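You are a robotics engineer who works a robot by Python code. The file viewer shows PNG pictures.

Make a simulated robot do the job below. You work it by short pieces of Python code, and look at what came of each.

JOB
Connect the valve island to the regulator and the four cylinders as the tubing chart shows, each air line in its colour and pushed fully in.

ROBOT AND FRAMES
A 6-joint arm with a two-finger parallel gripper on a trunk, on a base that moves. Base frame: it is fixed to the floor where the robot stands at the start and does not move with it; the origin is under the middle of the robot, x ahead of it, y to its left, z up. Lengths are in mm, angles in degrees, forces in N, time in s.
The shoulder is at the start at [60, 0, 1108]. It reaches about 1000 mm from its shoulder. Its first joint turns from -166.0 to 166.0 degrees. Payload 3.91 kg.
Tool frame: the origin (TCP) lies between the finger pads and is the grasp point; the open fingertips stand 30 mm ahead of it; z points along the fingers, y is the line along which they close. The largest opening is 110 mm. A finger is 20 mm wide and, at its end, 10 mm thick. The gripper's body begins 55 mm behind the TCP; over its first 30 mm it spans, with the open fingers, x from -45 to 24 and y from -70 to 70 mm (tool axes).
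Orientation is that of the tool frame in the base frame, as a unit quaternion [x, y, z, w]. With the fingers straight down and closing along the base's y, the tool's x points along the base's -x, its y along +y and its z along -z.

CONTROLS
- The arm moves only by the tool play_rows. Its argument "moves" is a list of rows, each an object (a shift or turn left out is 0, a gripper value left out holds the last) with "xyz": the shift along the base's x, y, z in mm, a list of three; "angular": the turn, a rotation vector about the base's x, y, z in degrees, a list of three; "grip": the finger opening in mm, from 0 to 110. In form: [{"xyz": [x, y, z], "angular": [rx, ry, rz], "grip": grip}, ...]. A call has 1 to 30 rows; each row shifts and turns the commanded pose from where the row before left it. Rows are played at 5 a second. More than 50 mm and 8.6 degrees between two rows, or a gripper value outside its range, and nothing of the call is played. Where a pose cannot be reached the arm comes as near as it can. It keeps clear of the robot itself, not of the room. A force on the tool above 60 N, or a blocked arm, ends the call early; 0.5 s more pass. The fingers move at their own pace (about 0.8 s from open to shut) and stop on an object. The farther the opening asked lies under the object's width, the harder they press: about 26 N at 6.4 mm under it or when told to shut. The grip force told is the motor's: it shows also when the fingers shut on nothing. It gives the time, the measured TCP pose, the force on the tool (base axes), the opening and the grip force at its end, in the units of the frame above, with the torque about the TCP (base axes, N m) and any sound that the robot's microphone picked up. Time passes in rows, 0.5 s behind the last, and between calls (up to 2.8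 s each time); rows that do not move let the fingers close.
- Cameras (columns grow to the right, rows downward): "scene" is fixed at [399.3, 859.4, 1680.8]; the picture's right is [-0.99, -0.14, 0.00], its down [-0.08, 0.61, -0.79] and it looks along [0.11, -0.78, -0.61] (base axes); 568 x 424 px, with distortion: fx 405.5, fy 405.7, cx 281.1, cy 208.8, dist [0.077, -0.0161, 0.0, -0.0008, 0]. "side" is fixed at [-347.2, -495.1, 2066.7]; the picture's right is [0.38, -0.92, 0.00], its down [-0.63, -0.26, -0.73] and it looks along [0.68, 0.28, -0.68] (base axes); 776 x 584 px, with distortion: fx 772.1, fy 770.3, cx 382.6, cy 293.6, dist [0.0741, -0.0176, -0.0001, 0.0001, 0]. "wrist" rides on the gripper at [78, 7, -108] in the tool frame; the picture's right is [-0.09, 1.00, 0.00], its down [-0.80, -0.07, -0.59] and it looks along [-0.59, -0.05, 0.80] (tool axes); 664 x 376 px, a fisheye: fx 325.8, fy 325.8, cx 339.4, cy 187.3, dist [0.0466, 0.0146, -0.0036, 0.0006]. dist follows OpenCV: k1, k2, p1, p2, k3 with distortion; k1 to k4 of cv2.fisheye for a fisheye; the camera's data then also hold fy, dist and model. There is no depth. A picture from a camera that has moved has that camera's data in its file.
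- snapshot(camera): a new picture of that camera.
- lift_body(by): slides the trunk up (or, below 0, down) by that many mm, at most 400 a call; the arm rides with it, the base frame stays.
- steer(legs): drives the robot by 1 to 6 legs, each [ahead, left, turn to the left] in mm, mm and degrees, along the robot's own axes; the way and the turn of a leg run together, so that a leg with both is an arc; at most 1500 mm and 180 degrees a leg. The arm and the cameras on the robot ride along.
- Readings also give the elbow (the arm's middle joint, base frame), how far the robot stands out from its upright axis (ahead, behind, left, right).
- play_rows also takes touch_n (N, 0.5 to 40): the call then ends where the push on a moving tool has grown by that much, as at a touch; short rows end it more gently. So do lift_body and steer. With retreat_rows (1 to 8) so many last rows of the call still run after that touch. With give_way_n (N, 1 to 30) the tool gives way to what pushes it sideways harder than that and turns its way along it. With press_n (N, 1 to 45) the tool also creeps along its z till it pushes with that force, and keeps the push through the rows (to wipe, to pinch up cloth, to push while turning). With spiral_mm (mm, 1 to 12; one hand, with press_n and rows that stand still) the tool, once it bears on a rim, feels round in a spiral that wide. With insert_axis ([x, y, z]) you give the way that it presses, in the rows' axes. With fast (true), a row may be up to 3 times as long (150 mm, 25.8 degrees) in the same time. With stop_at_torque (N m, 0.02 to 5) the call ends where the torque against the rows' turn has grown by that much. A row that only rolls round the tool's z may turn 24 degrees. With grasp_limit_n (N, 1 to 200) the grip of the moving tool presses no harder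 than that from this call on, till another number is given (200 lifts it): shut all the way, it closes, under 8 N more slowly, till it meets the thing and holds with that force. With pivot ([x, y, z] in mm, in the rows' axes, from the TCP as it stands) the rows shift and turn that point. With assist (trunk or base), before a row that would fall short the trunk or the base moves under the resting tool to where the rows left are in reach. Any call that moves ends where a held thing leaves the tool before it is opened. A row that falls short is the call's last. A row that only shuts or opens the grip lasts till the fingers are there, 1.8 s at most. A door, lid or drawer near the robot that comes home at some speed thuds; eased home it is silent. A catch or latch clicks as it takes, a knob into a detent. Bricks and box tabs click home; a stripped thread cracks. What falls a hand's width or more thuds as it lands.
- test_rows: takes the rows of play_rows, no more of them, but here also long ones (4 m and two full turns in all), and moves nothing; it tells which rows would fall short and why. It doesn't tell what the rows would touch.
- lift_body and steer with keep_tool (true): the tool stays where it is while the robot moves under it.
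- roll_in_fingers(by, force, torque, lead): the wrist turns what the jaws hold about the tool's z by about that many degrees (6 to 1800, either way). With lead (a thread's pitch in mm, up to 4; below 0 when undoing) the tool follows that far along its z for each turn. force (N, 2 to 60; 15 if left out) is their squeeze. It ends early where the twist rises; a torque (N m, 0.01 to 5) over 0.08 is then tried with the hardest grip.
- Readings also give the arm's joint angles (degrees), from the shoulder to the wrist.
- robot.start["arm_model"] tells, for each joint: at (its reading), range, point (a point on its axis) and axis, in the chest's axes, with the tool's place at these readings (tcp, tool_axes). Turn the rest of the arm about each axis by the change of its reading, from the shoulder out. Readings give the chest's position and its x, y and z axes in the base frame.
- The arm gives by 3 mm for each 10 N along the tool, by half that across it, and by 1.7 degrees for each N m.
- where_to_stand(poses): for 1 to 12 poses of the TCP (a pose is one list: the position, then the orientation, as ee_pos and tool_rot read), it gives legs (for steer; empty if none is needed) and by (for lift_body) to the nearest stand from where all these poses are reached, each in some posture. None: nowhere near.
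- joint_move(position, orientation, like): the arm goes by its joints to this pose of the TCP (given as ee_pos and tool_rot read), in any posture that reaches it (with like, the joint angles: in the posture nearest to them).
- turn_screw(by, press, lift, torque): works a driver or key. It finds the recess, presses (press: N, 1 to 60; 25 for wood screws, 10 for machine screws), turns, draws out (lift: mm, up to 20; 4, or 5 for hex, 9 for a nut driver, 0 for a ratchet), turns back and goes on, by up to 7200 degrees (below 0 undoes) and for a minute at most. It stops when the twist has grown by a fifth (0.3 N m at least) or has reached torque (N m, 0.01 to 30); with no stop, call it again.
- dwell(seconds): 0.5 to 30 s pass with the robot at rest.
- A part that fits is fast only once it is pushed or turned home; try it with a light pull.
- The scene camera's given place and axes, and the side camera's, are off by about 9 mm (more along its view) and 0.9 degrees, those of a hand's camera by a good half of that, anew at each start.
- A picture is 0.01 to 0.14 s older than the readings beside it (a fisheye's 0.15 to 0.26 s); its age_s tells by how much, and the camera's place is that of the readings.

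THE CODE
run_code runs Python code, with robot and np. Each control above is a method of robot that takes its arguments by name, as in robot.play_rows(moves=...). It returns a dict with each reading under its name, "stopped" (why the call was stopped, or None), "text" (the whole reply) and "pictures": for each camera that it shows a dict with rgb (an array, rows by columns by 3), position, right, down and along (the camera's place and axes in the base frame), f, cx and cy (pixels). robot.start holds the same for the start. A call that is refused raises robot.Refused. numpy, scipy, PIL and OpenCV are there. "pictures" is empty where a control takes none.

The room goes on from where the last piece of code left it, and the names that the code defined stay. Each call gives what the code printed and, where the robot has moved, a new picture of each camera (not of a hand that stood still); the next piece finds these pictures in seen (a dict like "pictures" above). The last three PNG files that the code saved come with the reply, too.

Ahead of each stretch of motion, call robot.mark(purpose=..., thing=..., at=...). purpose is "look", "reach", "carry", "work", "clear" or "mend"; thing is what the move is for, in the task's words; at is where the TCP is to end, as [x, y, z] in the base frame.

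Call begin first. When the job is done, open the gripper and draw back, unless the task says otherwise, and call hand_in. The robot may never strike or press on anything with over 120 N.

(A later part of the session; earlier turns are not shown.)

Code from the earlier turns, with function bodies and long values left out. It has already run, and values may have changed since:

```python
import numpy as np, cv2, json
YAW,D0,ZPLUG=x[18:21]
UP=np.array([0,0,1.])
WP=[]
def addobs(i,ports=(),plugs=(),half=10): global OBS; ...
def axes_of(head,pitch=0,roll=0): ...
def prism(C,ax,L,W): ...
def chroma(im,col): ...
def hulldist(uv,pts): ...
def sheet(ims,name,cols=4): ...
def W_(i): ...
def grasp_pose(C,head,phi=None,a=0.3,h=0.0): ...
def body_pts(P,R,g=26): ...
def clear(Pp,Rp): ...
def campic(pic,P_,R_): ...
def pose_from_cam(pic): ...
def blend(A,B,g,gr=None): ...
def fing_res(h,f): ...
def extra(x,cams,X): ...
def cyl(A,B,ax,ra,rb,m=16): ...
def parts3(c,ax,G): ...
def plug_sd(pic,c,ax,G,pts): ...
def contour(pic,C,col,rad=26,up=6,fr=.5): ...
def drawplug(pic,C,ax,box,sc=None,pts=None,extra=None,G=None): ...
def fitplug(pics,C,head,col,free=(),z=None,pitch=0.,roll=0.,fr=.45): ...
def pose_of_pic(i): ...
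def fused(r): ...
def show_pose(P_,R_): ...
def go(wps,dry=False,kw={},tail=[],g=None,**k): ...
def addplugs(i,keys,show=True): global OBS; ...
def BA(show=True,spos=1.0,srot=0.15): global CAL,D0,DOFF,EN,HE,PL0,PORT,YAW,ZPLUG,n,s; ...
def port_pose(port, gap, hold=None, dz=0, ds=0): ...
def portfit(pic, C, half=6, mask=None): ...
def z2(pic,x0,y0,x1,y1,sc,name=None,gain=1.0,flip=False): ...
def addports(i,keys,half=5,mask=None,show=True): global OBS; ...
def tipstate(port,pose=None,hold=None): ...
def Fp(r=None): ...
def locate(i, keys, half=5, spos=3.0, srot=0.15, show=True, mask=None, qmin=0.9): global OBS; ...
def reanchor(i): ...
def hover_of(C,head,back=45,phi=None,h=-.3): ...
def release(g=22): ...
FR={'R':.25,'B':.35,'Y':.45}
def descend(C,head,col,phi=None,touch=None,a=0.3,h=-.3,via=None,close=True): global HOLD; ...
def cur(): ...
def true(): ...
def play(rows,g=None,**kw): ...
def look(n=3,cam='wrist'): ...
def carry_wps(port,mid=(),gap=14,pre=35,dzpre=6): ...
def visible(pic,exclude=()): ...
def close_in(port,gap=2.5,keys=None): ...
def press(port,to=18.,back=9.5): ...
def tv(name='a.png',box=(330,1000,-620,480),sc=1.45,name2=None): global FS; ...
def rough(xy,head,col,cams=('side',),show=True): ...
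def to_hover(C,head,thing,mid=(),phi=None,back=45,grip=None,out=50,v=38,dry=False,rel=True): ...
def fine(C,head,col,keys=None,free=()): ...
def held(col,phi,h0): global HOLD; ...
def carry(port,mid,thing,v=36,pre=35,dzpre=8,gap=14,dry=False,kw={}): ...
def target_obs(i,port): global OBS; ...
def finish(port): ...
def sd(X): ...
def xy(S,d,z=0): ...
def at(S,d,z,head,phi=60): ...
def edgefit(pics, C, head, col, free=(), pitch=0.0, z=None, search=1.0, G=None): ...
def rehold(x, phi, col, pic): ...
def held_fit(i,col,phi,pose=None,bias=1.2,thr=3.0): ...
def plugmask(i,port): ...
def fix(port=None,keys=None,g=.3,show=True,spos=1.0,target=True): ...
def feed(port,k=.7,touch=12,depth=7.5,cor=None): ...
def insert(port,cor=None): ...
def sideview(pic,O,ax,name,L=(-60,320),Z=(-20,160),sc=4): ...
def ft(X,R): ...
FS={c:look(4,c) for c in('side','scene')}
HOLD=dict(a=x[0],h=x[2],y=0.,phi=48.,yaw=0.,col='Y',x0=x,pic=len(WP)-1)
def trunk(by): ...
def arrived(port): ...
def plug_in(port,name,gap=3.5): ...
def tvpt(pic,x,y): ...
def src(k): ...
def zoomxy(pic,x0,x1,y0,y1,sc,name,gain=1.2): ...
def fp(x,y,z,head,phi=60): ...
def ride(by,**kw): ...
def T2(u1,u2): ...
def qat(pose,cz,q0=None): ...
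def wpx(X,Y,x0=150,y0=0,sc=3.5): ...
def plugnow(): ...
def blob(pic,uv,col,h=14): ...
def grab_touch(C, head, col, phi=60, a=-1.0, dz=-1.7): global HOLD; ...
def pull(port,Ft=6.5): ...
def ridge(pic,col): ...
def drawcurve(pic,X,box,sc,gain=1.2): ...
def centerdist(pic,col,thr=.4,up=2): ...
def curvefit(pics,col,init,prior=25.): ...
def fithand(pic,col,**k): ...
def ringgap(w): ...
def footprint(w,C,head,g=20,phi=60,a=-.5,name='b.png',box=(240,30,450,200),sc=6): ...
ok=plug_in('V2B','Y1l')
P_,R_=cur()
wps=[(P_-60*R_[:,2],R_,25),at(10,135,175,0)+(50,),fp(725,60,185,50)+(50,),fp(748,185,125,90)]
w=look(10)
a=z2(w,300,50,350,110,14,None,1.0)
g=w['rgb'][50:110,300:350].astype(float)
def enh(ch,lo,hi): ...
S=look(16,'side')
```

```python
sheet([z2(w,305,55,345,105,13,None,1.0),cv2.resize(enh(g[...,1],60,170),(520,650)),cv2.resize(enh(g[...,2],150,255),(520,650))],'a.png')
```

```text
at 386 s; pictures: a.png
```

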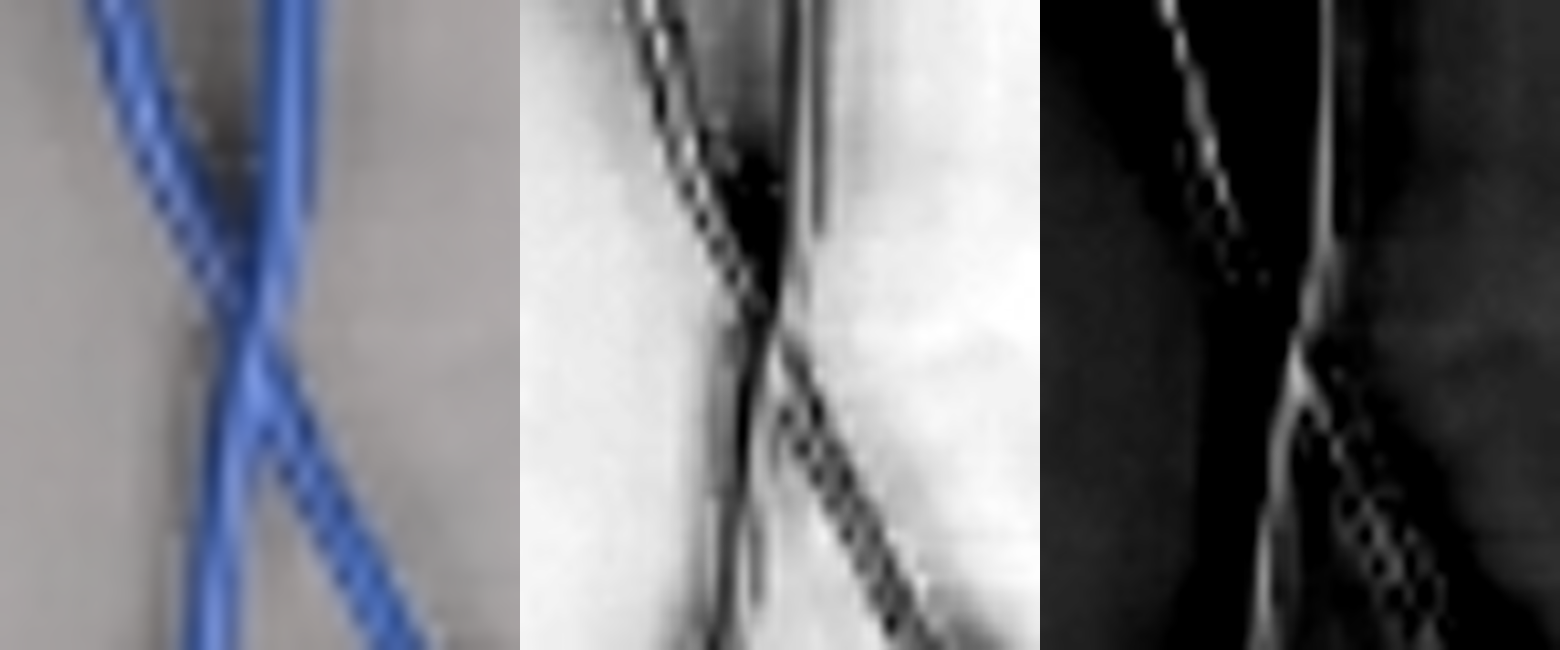

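```python
fb=fitplug([w],np.array([789,347,ZPLUG-2]),80,'B',fr=FR['B'],z=ZPLUG-2); fa=fitplug([w],np.array([752,343,ZPLUG-2]),108,'B',fr=FR['B'],z=ZPLUG-2)
print(fb['C'].round(1),fb['head'],fa['C'].round(1),fa['head'])
fb2=rough((789,347),80,'B',cams=('scene',)); fa2=rough((752,343),108,'B',cams=('scene',))
C=np.r_[fb2['C'][:2],ZPLUG-2]; H=(fb['head']+fb2['head'])/2
Ph,Rh=hover_of(C,H,45,60)
robot.mark(purpose='reach',thing='blue air line, end that lies over the other',at=grasp_pose(C,H,60)[0].round().tolist())
r=go([(Ph-25*Rh[:,2],Rh,30),(Ph,Rh)],v=34,tail=[{}],grip=19)
w=look()
fb=fitplug([w],C,H,'B',fr=FR['B'],z=ZPLUG-2); fa=fitplug([w],np.r_[fa2['C'][:2],ZPLUG-2],fa2['head'],'B',fr=FR['B'],z=ZPLUG-2)
print(fb['C'].round(1),fb['head'],fa['C'].round(1),fa['head'])
sheet(fb['ims']+fa['ims'],'a.png'); footprint(w,fb['C'],fb['head'],19)
```

```text
[783.5 343.9 826.6] 76.24629923326596 [750.1 343.4 826.6] 105.82526999832808
rough [783.5 343.8 828.6] 76.1 0.34
rough [750.3 343.  828.6] 104.3 0.31
t 388.2 pos [775.1, 307.7, 889.8] head 76.0 phi 60.3 roll 0.0 F [-0.5, 0.2, -1.0] T [-0.01, 0.0, 0.0] g 19.4 0.1 q [-19.6  59.8  49.8  29.6  56.6 -70.1] chest [50.9, 41.1, 1009.1] STOP None
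    ["joints allow a turn about the tool's z of: [240.0, -100.0]"]
   read-cmd (n,s,z) [ 0.5 -0.2 -1.5] [-0.26  0.07 -0.11]
pic 97
[782.5 345.1 826.6] 76.79352493307728 [749.  344.3 826.6] 105.19380947045013
at 388 s; pictures: scene, wrist, side, a.png, b.png
```

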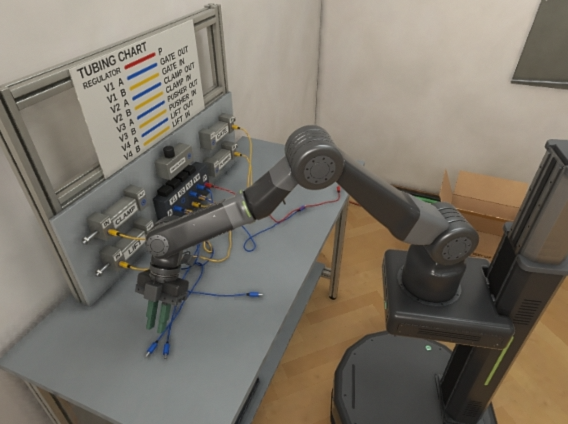

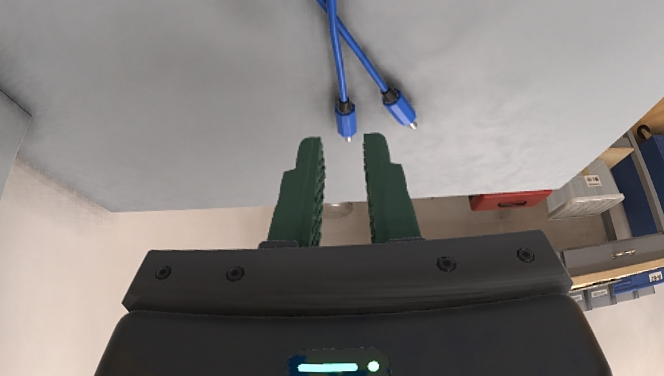

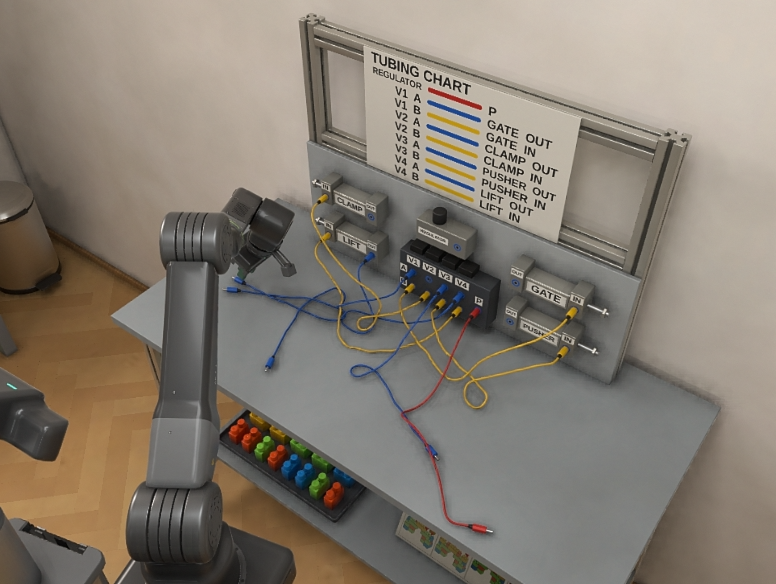

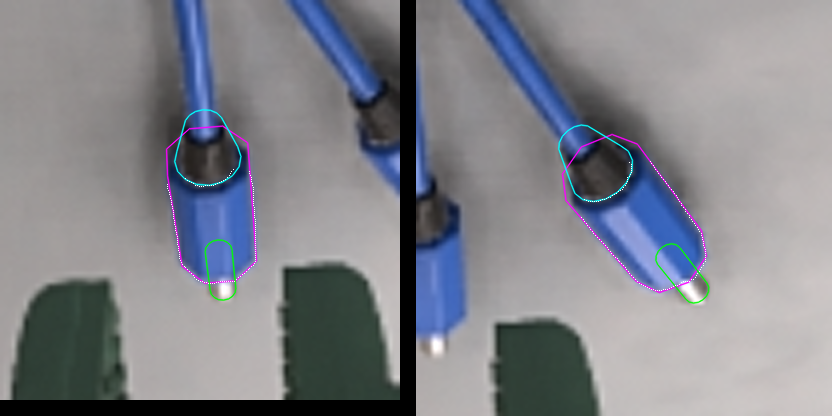

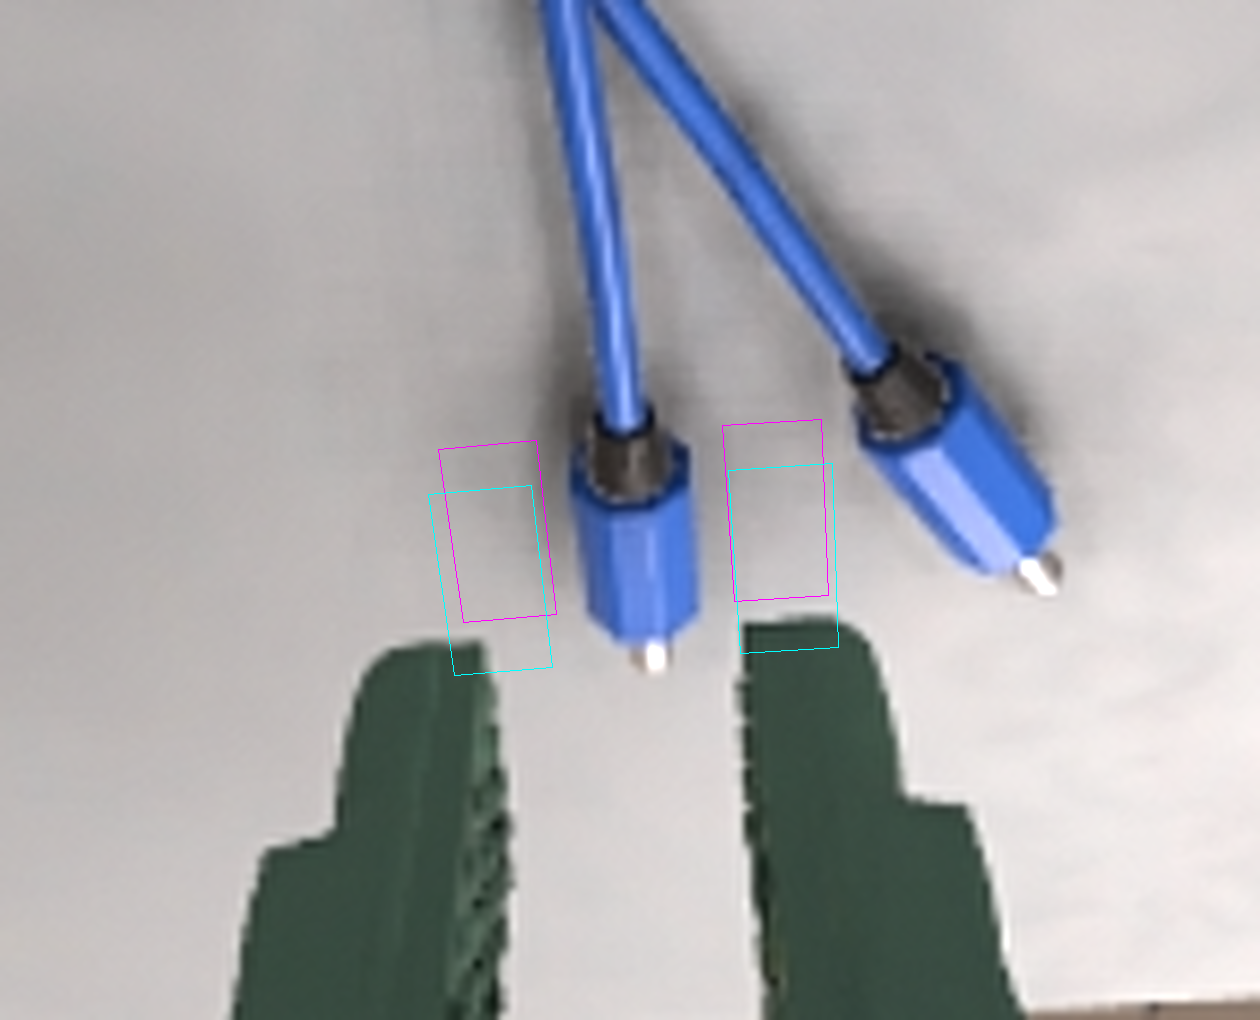

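```python
Pg,Rg=grasp_pose(fb['C'],fb['head'],60,a=-0.3,h=0.0); P_,R_=cur(); back=(Pg-P_)@Rg[:,2]
r=go([(Pg-0.5*back*Rg[:,2],Rg,15),(Pg,Rg)],v=16,ramp=1.4,tail=[{'grip':0}])
w=look(); x,im=fithand(w,'B',h=0,phi=60,sp=3)
assert 10.5<r['grip_width']<13.5
wps=[fp(778,343,28,81)+(18,),fp(703,338,28,108)+(18,),fp(696,338,-1.5,112)]
robot.mark(purpose='carry',thing='blue air line end, off the leg under it',at=wps[-1][0].round().tolist())
r=go(wps,v=20,tail=[{'grip':21}])
w=look(); z2(w,200,0,480,220,4,'a.png',1.2)
```

```text
t 390.2 pos [779.1, 329.9, 852.8] head 76.7 phi 60.0 roll 0.2 F [-0.7, -0.6, -0.1] T [-0.02, 0.01, 0.02] g 11.6 26.1 q [-21.1  64.   47.6  30.6  54.5 -70.4] chest [51.0, 41.2, 1009.1] STOP None
    ["joints allow a turn about the tool's z of: [240.0, -100.0]"]
   read-cmd (n,s,z) [0.2 0.3 0.2] [ 0.05  0.2  -0.1 ]
pic 98
in hand: a -0.63 y 0.18 h 0.21 yaw 2.3 pitch -0.4  rms 0.57 n 141
t 392.5 pos [703.2, 325.2, 852.4] head -248.0 phi 60.1 roll 0.0 F [0.1, 0.3, 0.3] T [-0.01, 0.0, 0.02] g 20.7 0.0 q [ -21.5   62.5   50.7   32.    70.2 -102.6] chest [50.9, 41.2, 1009.1] STOP None
    ["joints allow a turn about the tool's z of: [270.0, -70.0]"]
   read-cmd (n,s,z) [ 1.2 -1.5 -0.7] [-0.1  -0.01  0.03]
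pic 99
at 393 s; pictures: scene, wrist, side, a.png
```

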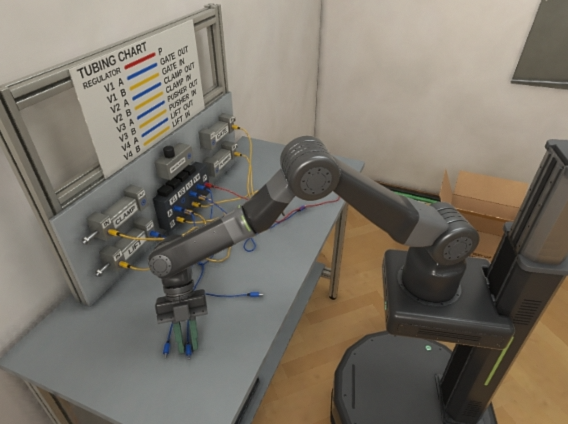

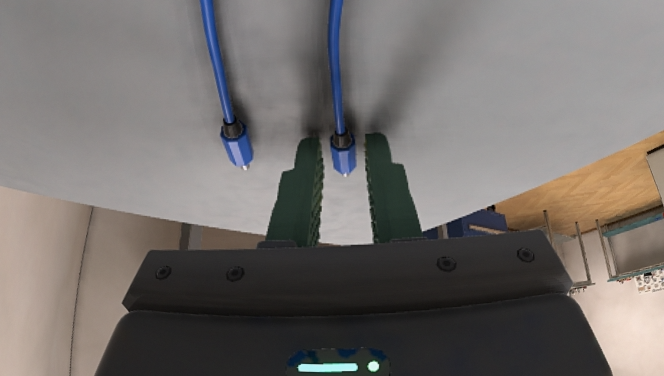

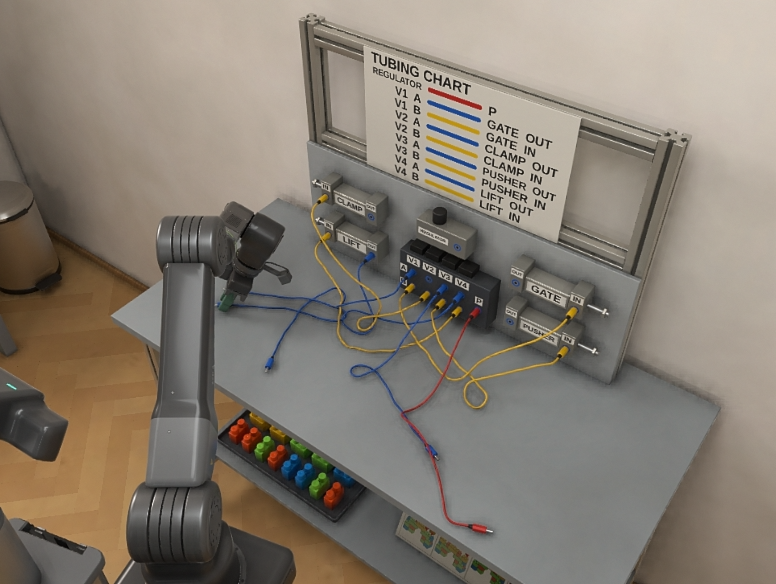

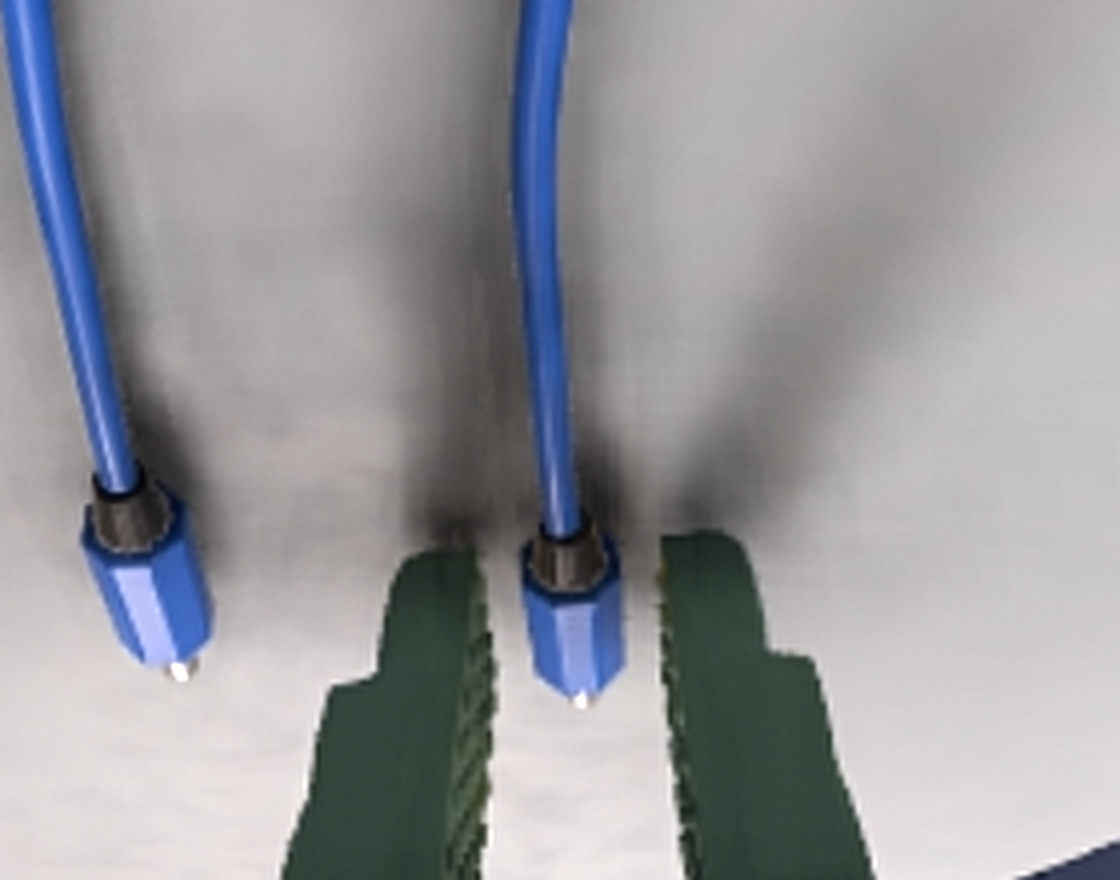

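```python
f=fitplug([w],fa['C'],fa['head'],'B',fr=FR['B'],z=ZPLUG-2); print(f['C'].round(1),f['head'],f['rms'])
C=(f['C']+fa['C'])/2; H=(f['head']+fa['head'])/2
assert np.linalg.norm(f['C']-fa['C'])<3.5
P_,R_=cur(); Pg,Rg=grasp_pose(C,H,60,a=-0.3,h=1.0)
robot.mark(purpose='reach',thing='blue air line, freed end',at=Pg.round().tolist())
r=go([(P_+30*UP,R_,14),(Pg+28*UP,Rg,14),(Pg,Rg)],v=16,ramp=1.4)
r=go([(Pg-3*UP,Rg)],v=1.25,ramp=.3,kw=dict(touch_n=2.0))
print('tip z',(true()[0]+30*true()[1][:,2])[2]-ZPLUG,Fp())
r=play([{'grip':0}]); w=look(); x,im=fithand(w,'B',h=1,phi=60,sp=3); HOLD=dict(a=x[0],h=x[2],y=0.,phi=60,yaw=0.,col='B',x0=x,pic=len(WP)-1)
sheet([im,z2(w,260,90,430,250,3,None,1.3)],'a.png')
tv('b.png',box=(480,1000,-200,520),sc=1.9)
```

```text
[750.  342.3 826.6] 102.35889369745003 0.3288997088954596
t 394.6 pos [753.3, 327.9, 853.3] head -256.0 phi 59.8 roll -0.1 F [0.4, -0.2, 0.0] T [0.01, -0.03, -0.01] g 20.7 0.0 q [-20.2  66.5  41.9  31.9  70.8 -94.2] chest [51.0, 41.2, 1009.1] STOP None
    ["joints allow a turn about the tool's z of: [260.0, -70.0]"]
   read-cmd (n,s,z) [ 0.3  0.5 -0.3] [ 0.23 -0.03  0.25]
t 395.5 pos [752.8, 327.3, 850.6] head -256.0 phi 59.8 roll -0.1 F [0.0, -0.6, 0.4] T [-0.02, 0.03, 0.01] g 20.7 0.1 q [-20.2  66.6  42.   32.   70.6 -94.4] chest [51.0, 41.1, 1009.1] STOP None
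    ["joints allow a turn about the tool's z of: [260.0, -70.0]"]
   read-cmd (n,s,z) [-0.   1.2 -0. ] [ 0.23 -0.03  0.25]
tip z -3.9695247787614107 [0.2 0.6 0.4]
t 396.0 pos [752.7, 327.0, 850.6] head -255.9 phi 59.8 roll 0.0 F [-0.7, -0.5, 1.1] T [0.03, 0.0, 0.02] g 11.8 26.1 q [-20.2  66.6  42.   31.9  70.7 -94.4] chest [51.0, 41.2, 1009.1] STOP None
    ['mean force: [-0.03, -0.26, 0.63]', "joints allow a turn about the tool's z of: [260.0, -70.0]"]
   read-cmd (n,s,z) [-0.   1.3 -0. ] [0.1  0.04 0.23]
pic 100
in hand: a 1.95 y -0.35 h 1.09 yaw -0.5 pitch -0.5  rms 0.35 n 126
at 396 s; pictures: scene, wrist, side, a.png, b.png
```

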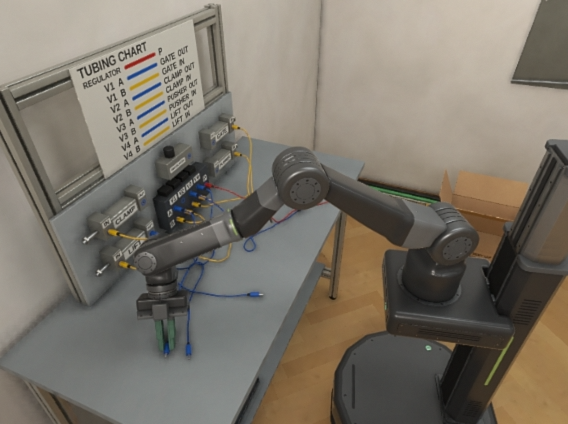

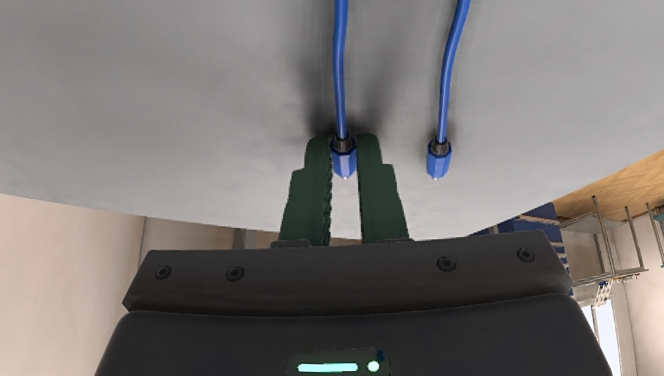

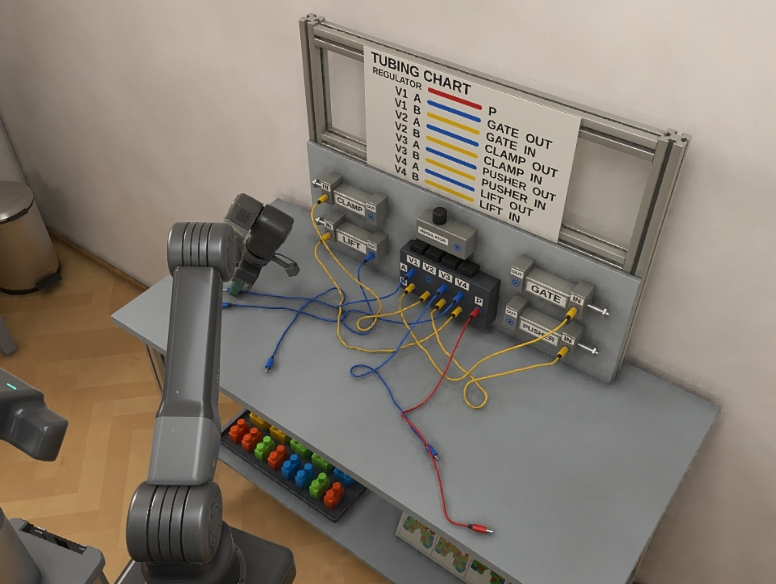

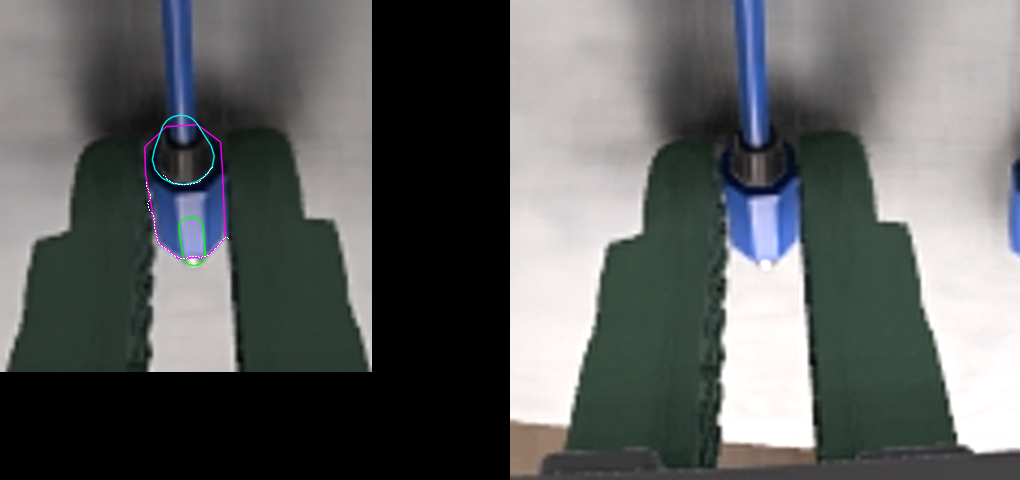

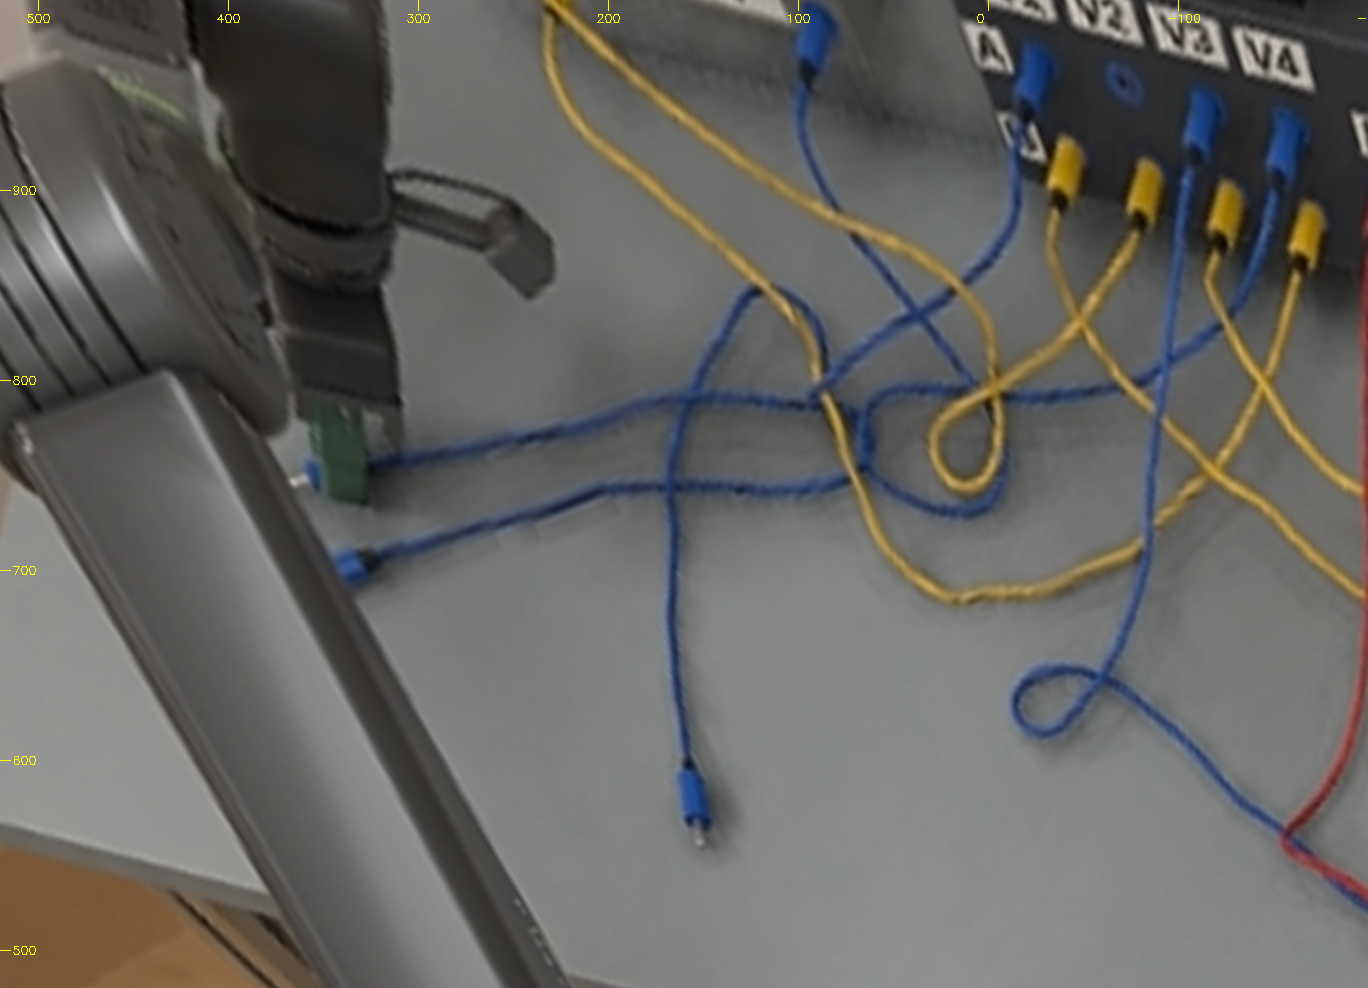

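```python
mid=[fp(752,333,35,102)+(25,),fp(762,240,140,70)+(70,),fp(755,70,200,20)+(70,),at(36,122,158,-13)+(40,)]
carry('V2A',mid,'blue air line',dry=True,pre=22,dzpre=16)
w=carry('V2A',mid,'blue air line',pre=22,dzpre=16,v=32)
```

```text
20 rows; q min [-20.  34.  42. -10.  33. -94.   0.] max [ 4. 67. 80. 32. 72. 19.  0.] end [  4.  49.  68. -10.  33.  18.   0.] dq [2. 5. 5. 5. 3. 9. 0.] clear of face plane 31, lowest -3.0 over table
21 rows; q min [-20.  34.  42. -10.  33. -94.   0.] max [ 4. 67. 80. 32. 72. 19.  0.] end [  4.  49.  68. -10.  33.  18.   0.] dq [2. 4. 4. 5. 3. 9. 0.] clear of face plane 31, lowest -3.0 over table
t 401.3 pos [800.9, -91.1, 948.4] head -14.8 phi 60.2 roll -0.2 F [0.4, 0.0, 0.3] T [-0.01, 0.01, 0.0] g 11.6 26.0 q [  3.9  49.4  67.8 -10.1  33.7  17.8] chest [51.2, 39.7, 1006.9] STOP None
    ["joints allow a turn about the tool's z of: [150.0, -190.0]"]
   read-cmd (n,s,z) [0.7 0.4 0.7] [-0.17  0.21  0.08]
pic 101
in hand: a 1.55 y -0.08 h 1.18 yaw 0.3 pitch 3.6  rms 0.98 n 164
  GO ds 1.57 dz -0.15 q 0.98;  PO ds 1.57 dz -1.17 q 0.97;  V2A ds -0.14 dz -0.84 q 0.95;
  e [1.21 0.31 0.17] [-0.03 -0.02  0.06] rms 0.17 pos [801.9 -91.5 948.5] head -14.8 phi 60.1 roll -0.2
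  tip in/right/up [-12.2   0.5   0.7]  commanded [-13.4   0.2   0.3]
  ring residual ds -0.05 dz -0.05 q 0.95
at 401 s; pictures: scene, wrist, side, a.png
```

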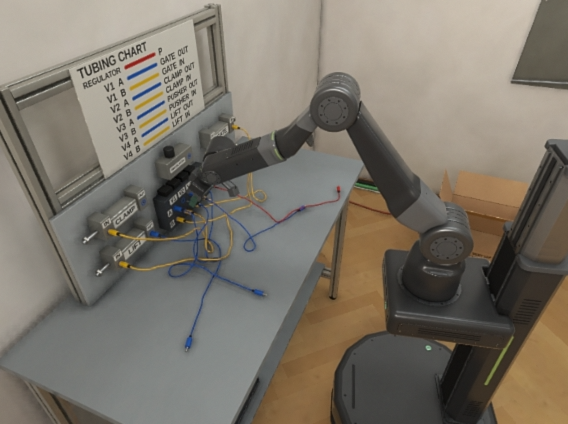

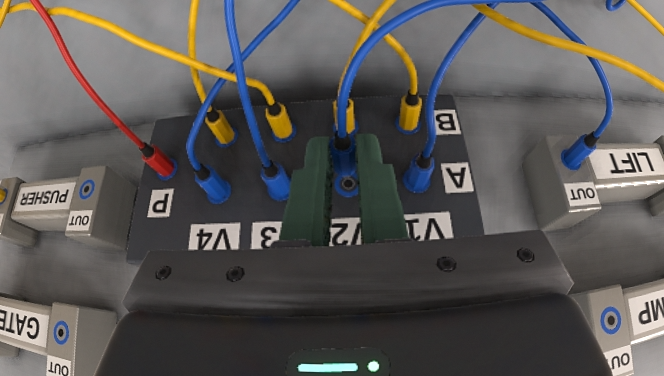

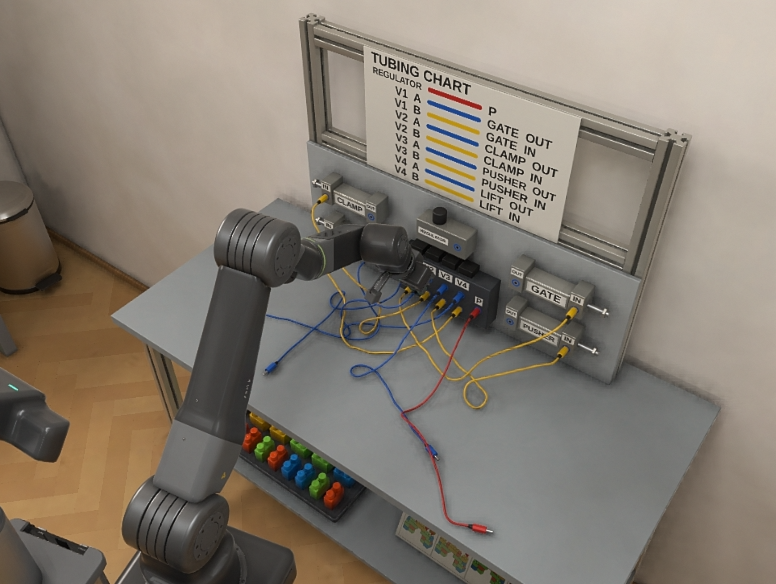

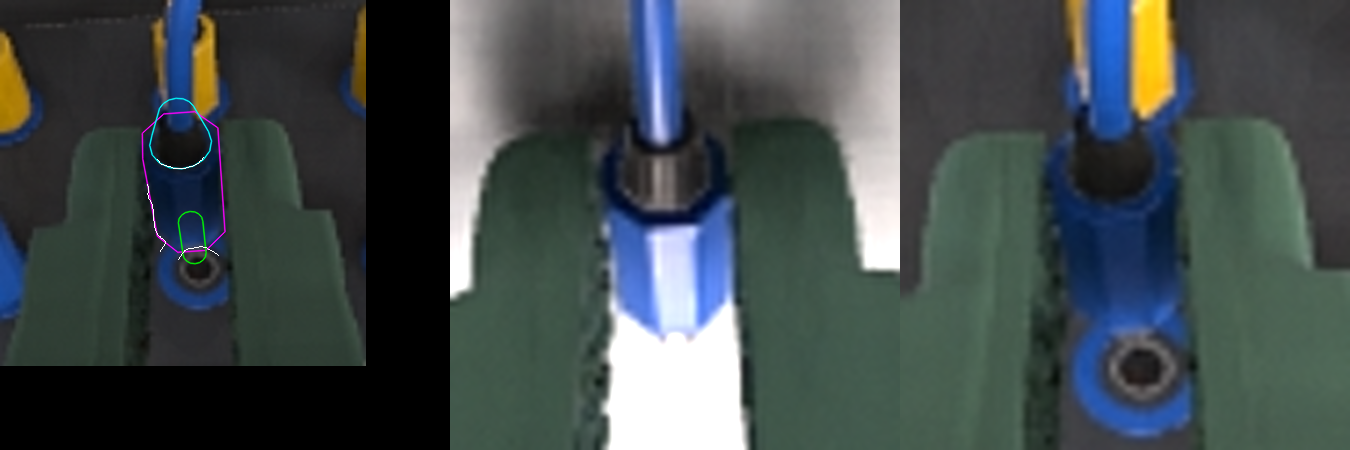

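```python
ok=plug_in('V2A','B1a'); print(ok)
tv('b.png',box=(330,1000,-560,400),sc=1.5)
z2(FS['scene'],130,170,370,380,6,'c.png',1.2)
```

```text
t 402.3 pos [809.4, -92.8, 948.3] head -14.8 phi 60.2 roll -0.2 F [-0.3, 0.6, -0.3] T [0.0, 0.0, -0.01] g 11.6 25.2 q [ 4.  50.5 65.5 -9.6 34.9 17.2] chest [51.2, 39.7, 1006.9] STOP None
    ["joints allow a turn about the tool's z of: [150.0, -190.0]"]
   read-cmd (n,s,z) [-1.1 -0.1  0.6] [-0.17  0.21  0.08]
pic 102
  GO ds 2.42 dz -0.14 q 0.98;  PO ds 2.19 dz -1.42 q 0.97;  V2A ds 0.14 dz -0.97 q 0.95;
  e [1.45 0.1  0.25] [-0.04  0.01  0.08] rms 0.26 pos [811.  -93.2 948.4] head -14.7 phi 60.1 roll -0.2
  tip in/right/up [-3.  -0.2  0.6]  commanded [-3.7 -0.   0.1]
  ring residual ds -0.03 dz -0.08 q 0.96
t 403.8 pos [819.0, -95.4, 947.3] head -15.2 phi 60.4 roll -0.3 F [-3.8, 2.7, 0.5] T [0.07, 0.04, 0.04] g 11.6 25.9 q [ 4.1 51.8 63.1 -9.4 36.3 17.2] chest [51.0, 39.9, 1006.9] STOP None
    ["joints allow a turn about the tool's z of: [150.0, -190.0]"]
   read-cmd (n,s,z) [-2.1 -0.2 -0.1] [-0.13  0.42 -0.28]
  fed: tip [ 5.2  0.2 -0.7] cmd [ 7.5  0.1 -0.3] F [-4.4 -1.6  0.5]
t 405.0 pos [826.2, -96.8, 947.6] head -15.3 phi 60.8 roll -0.2 F [-12.0, 5.6, 0.5] T [0.03, 0.22, 0.01] g 11.6 25.8 q [ 4.3 52.9 60.7 -8.9 38.  16.6] chest [50.3, 40.4, 1008.3] STOP None
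    ["joints allow a turn about the tool's z of: [150.0, -190.0]", 'heard: snap']
   read-cmd (n,s,z) [-5.3 -0.7  0.2] [ 0.06  0.73 -0.38]
  pressed: tip [12.3 -0.3 -0.7] cmd [18.   0.1 -0.3] F [-13.   -2.3   0.5] ['heard: snap']
t 406.1 pos [826.0, -96.7, 947.0] head -14.8 phi 59.6 roll 0.2 F [8.9, 0.0, -1.7] T [-0.01, -0.17, 0.08] g 11.6 25.2 q [ 4.3 52.  62.7 -9.1 35.5 16.7] chest [52.8, 39.7, 1008.2] STOP None
    ['mean force: [8.78, 0.1, -2.44]', "joints allow a turn about the tool's z of: [150.0, -190.0]"]
   read-cmd (n,s,z) [ 3.3 -0.8 -0.4] [ 0.15 -0.46  0.05]
pic 103
  tip in/right/up [12.9  0.2 -0.2]  commanded [ 9.1  0.1 -0.3]
  pulled: F [ 8.5 -2.4 -2.4] [] ring 
HOLDS
True
at 406 s; pictures: scene, wrist, side, a.png, b.png, c.png
```

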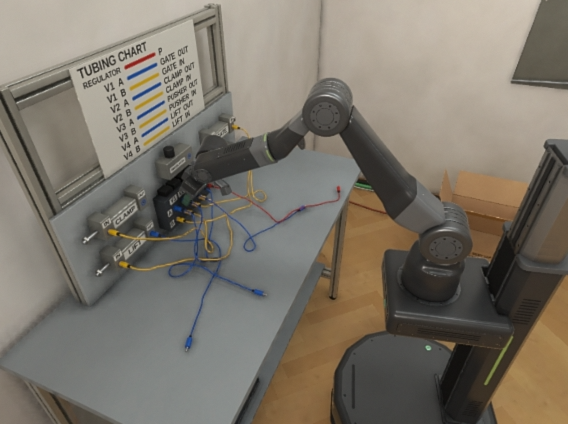

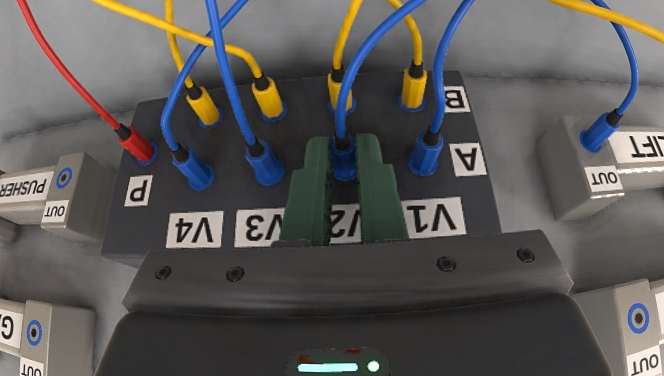

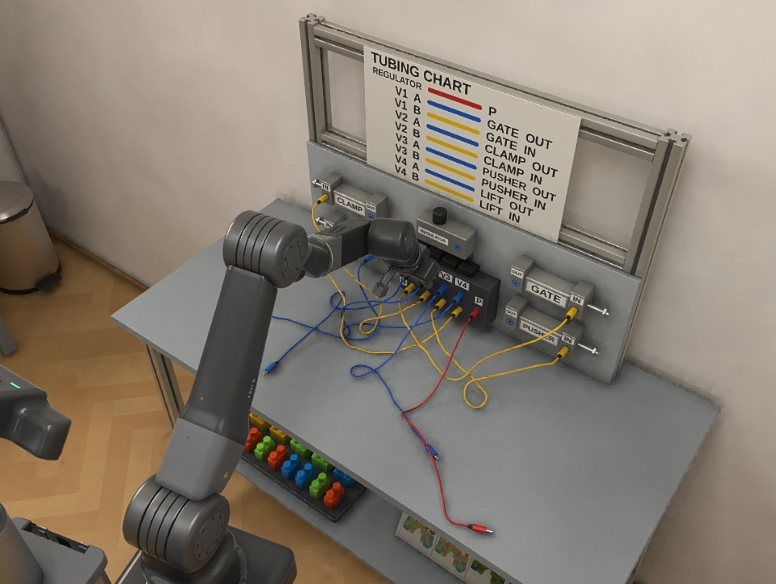

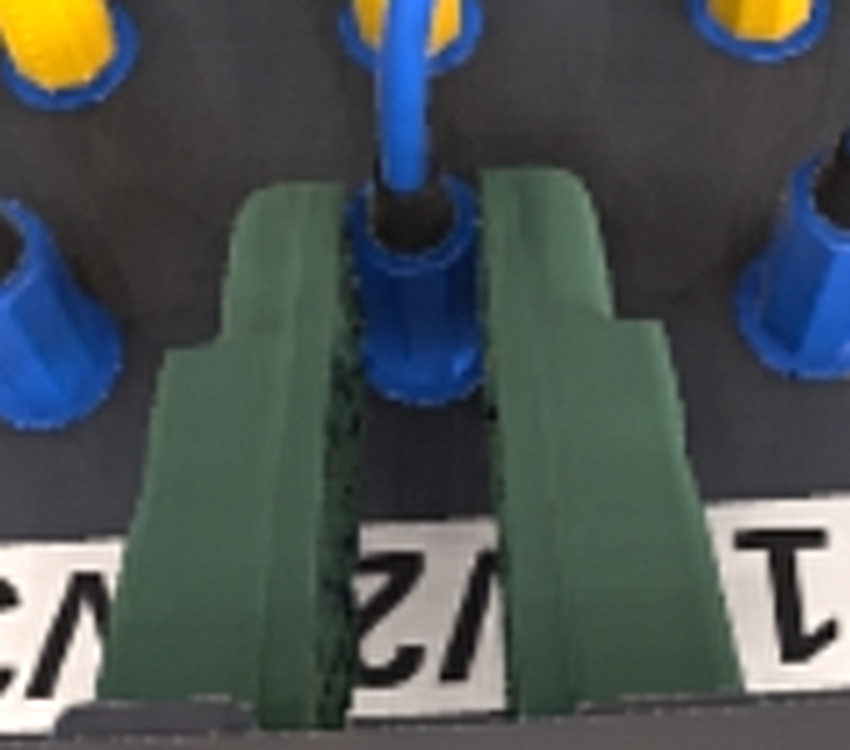

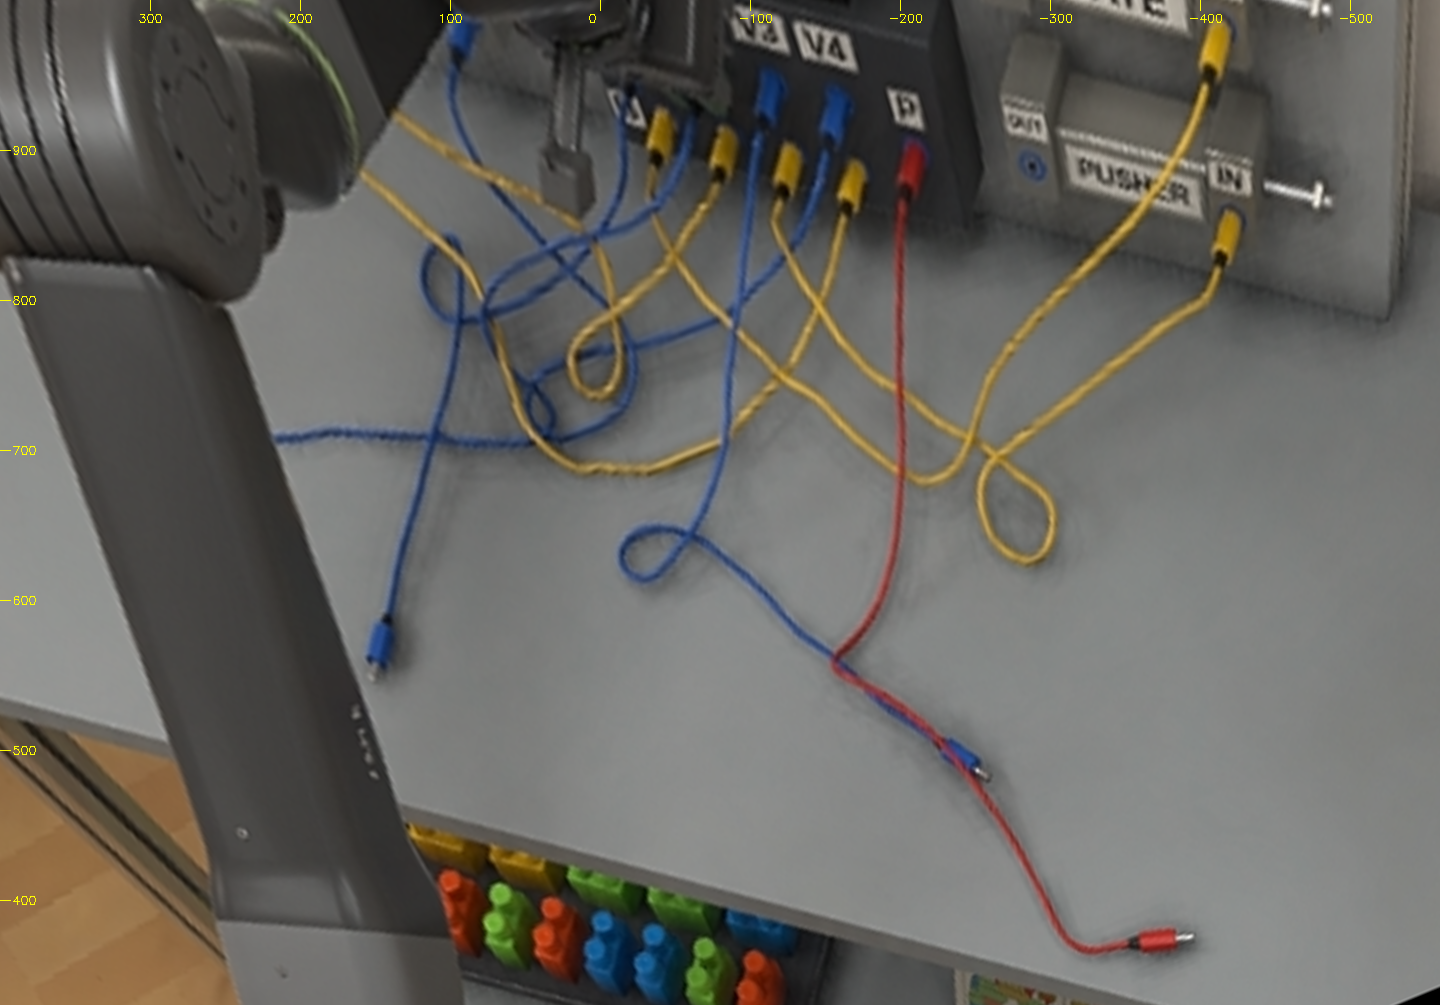

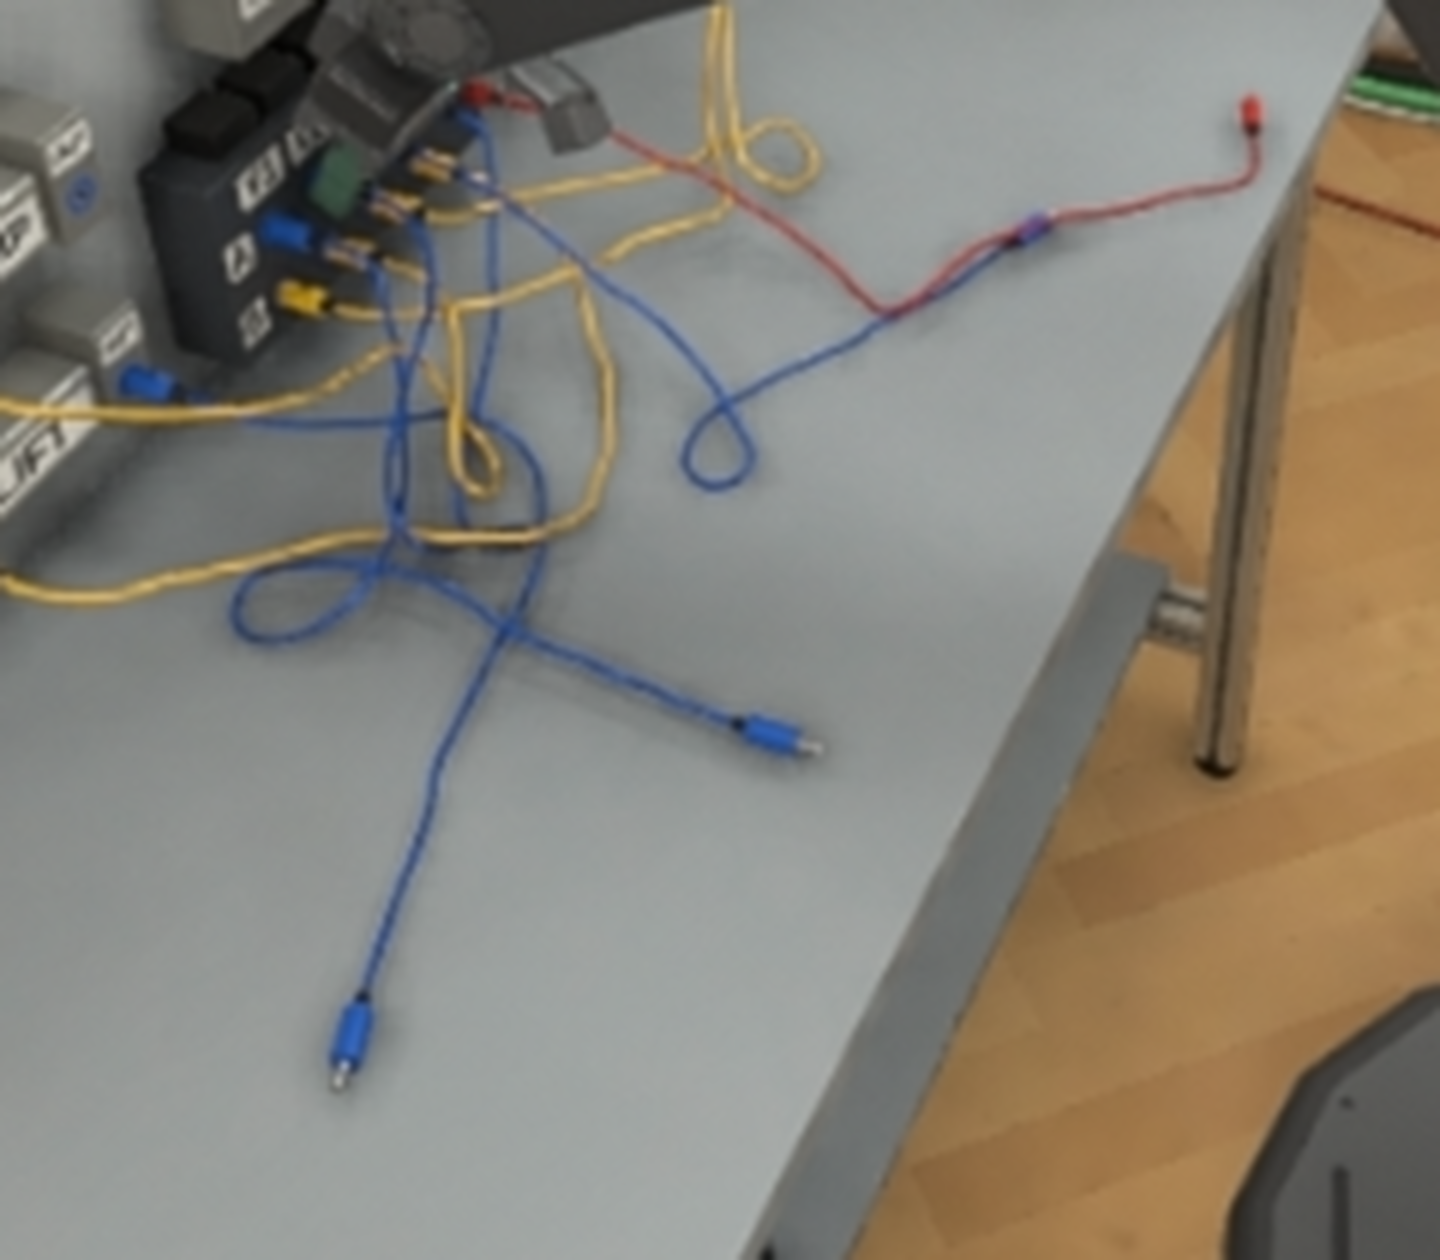

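```python
fr_=rough((372,-372),-85,'R',cams=('side','scene')); CR=np.r_[fr_['C'][:2],ZPLUG-2]; HR=fr_['head']; print(sd(CR))
f4=rough((492,-243),-122,'B',cams=('side',))
sheet(fr_['ims']+f4['ims'],'a.png')
for cz in (1008,950,900):
    print(cz,qat(grasp_pose(CR,HR,60),cz,np.array([50,30,120,-60,30,70.])),qat(hover_of(CR,HR,45,60),cz,np.array([50,30,120,-60,30,70.])),qat(port_pose('REG',10),cz))
mid=[at(110,150,165,-30)+(50,),at(300,290,130,-70)+(60,)]
to_hover(CR,HR,'red',mid=mid,dry=True)
```

```text
rough [ 370.9 -370.6  828.6] -85.0 2.36
[423. 398.]
rough [ 494.5 -244.5  828.6] -149.8 1.13
1008 (array([  53.,   41.,  118., -110.,   16.,  139.]), 0.0) (array([ 48.,  35., 121., -91.,  18., 125.]), 0.0) (array([10., 42., 59., -3., 49.,  7.]), 0.0)
950 (array([ 47.,  33., 117., -75.,  19., 108.]), 0.0) (array([ 42.,  27., 117., -58.,  24.,  95.]), 0.0) (array([10., 40., 53., -3., 58.,  6.]), 0.0)
900 (array([ 43.,  27., 113., -51.,  25.,  86.]), 0.0) (array([ 40.,  21., 113., -42.,  32.,  79.]), 0.0) (array([10., 39., 46., -3., 65.,  6.]), 0.0)
18 rows; q min [  4.  27.  63. -91.  17.  17.   0.] max [ 48.  52. 121.  -9.  38. 124.   0.] end [ 48.  35. 121. -91.  17. 124.   0.] dq [ 6.  4.  6. 15.  3. 12.  0.] clear of face plane 8, lowest 37.7 over table
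at 406 s; pictures: a.png
```

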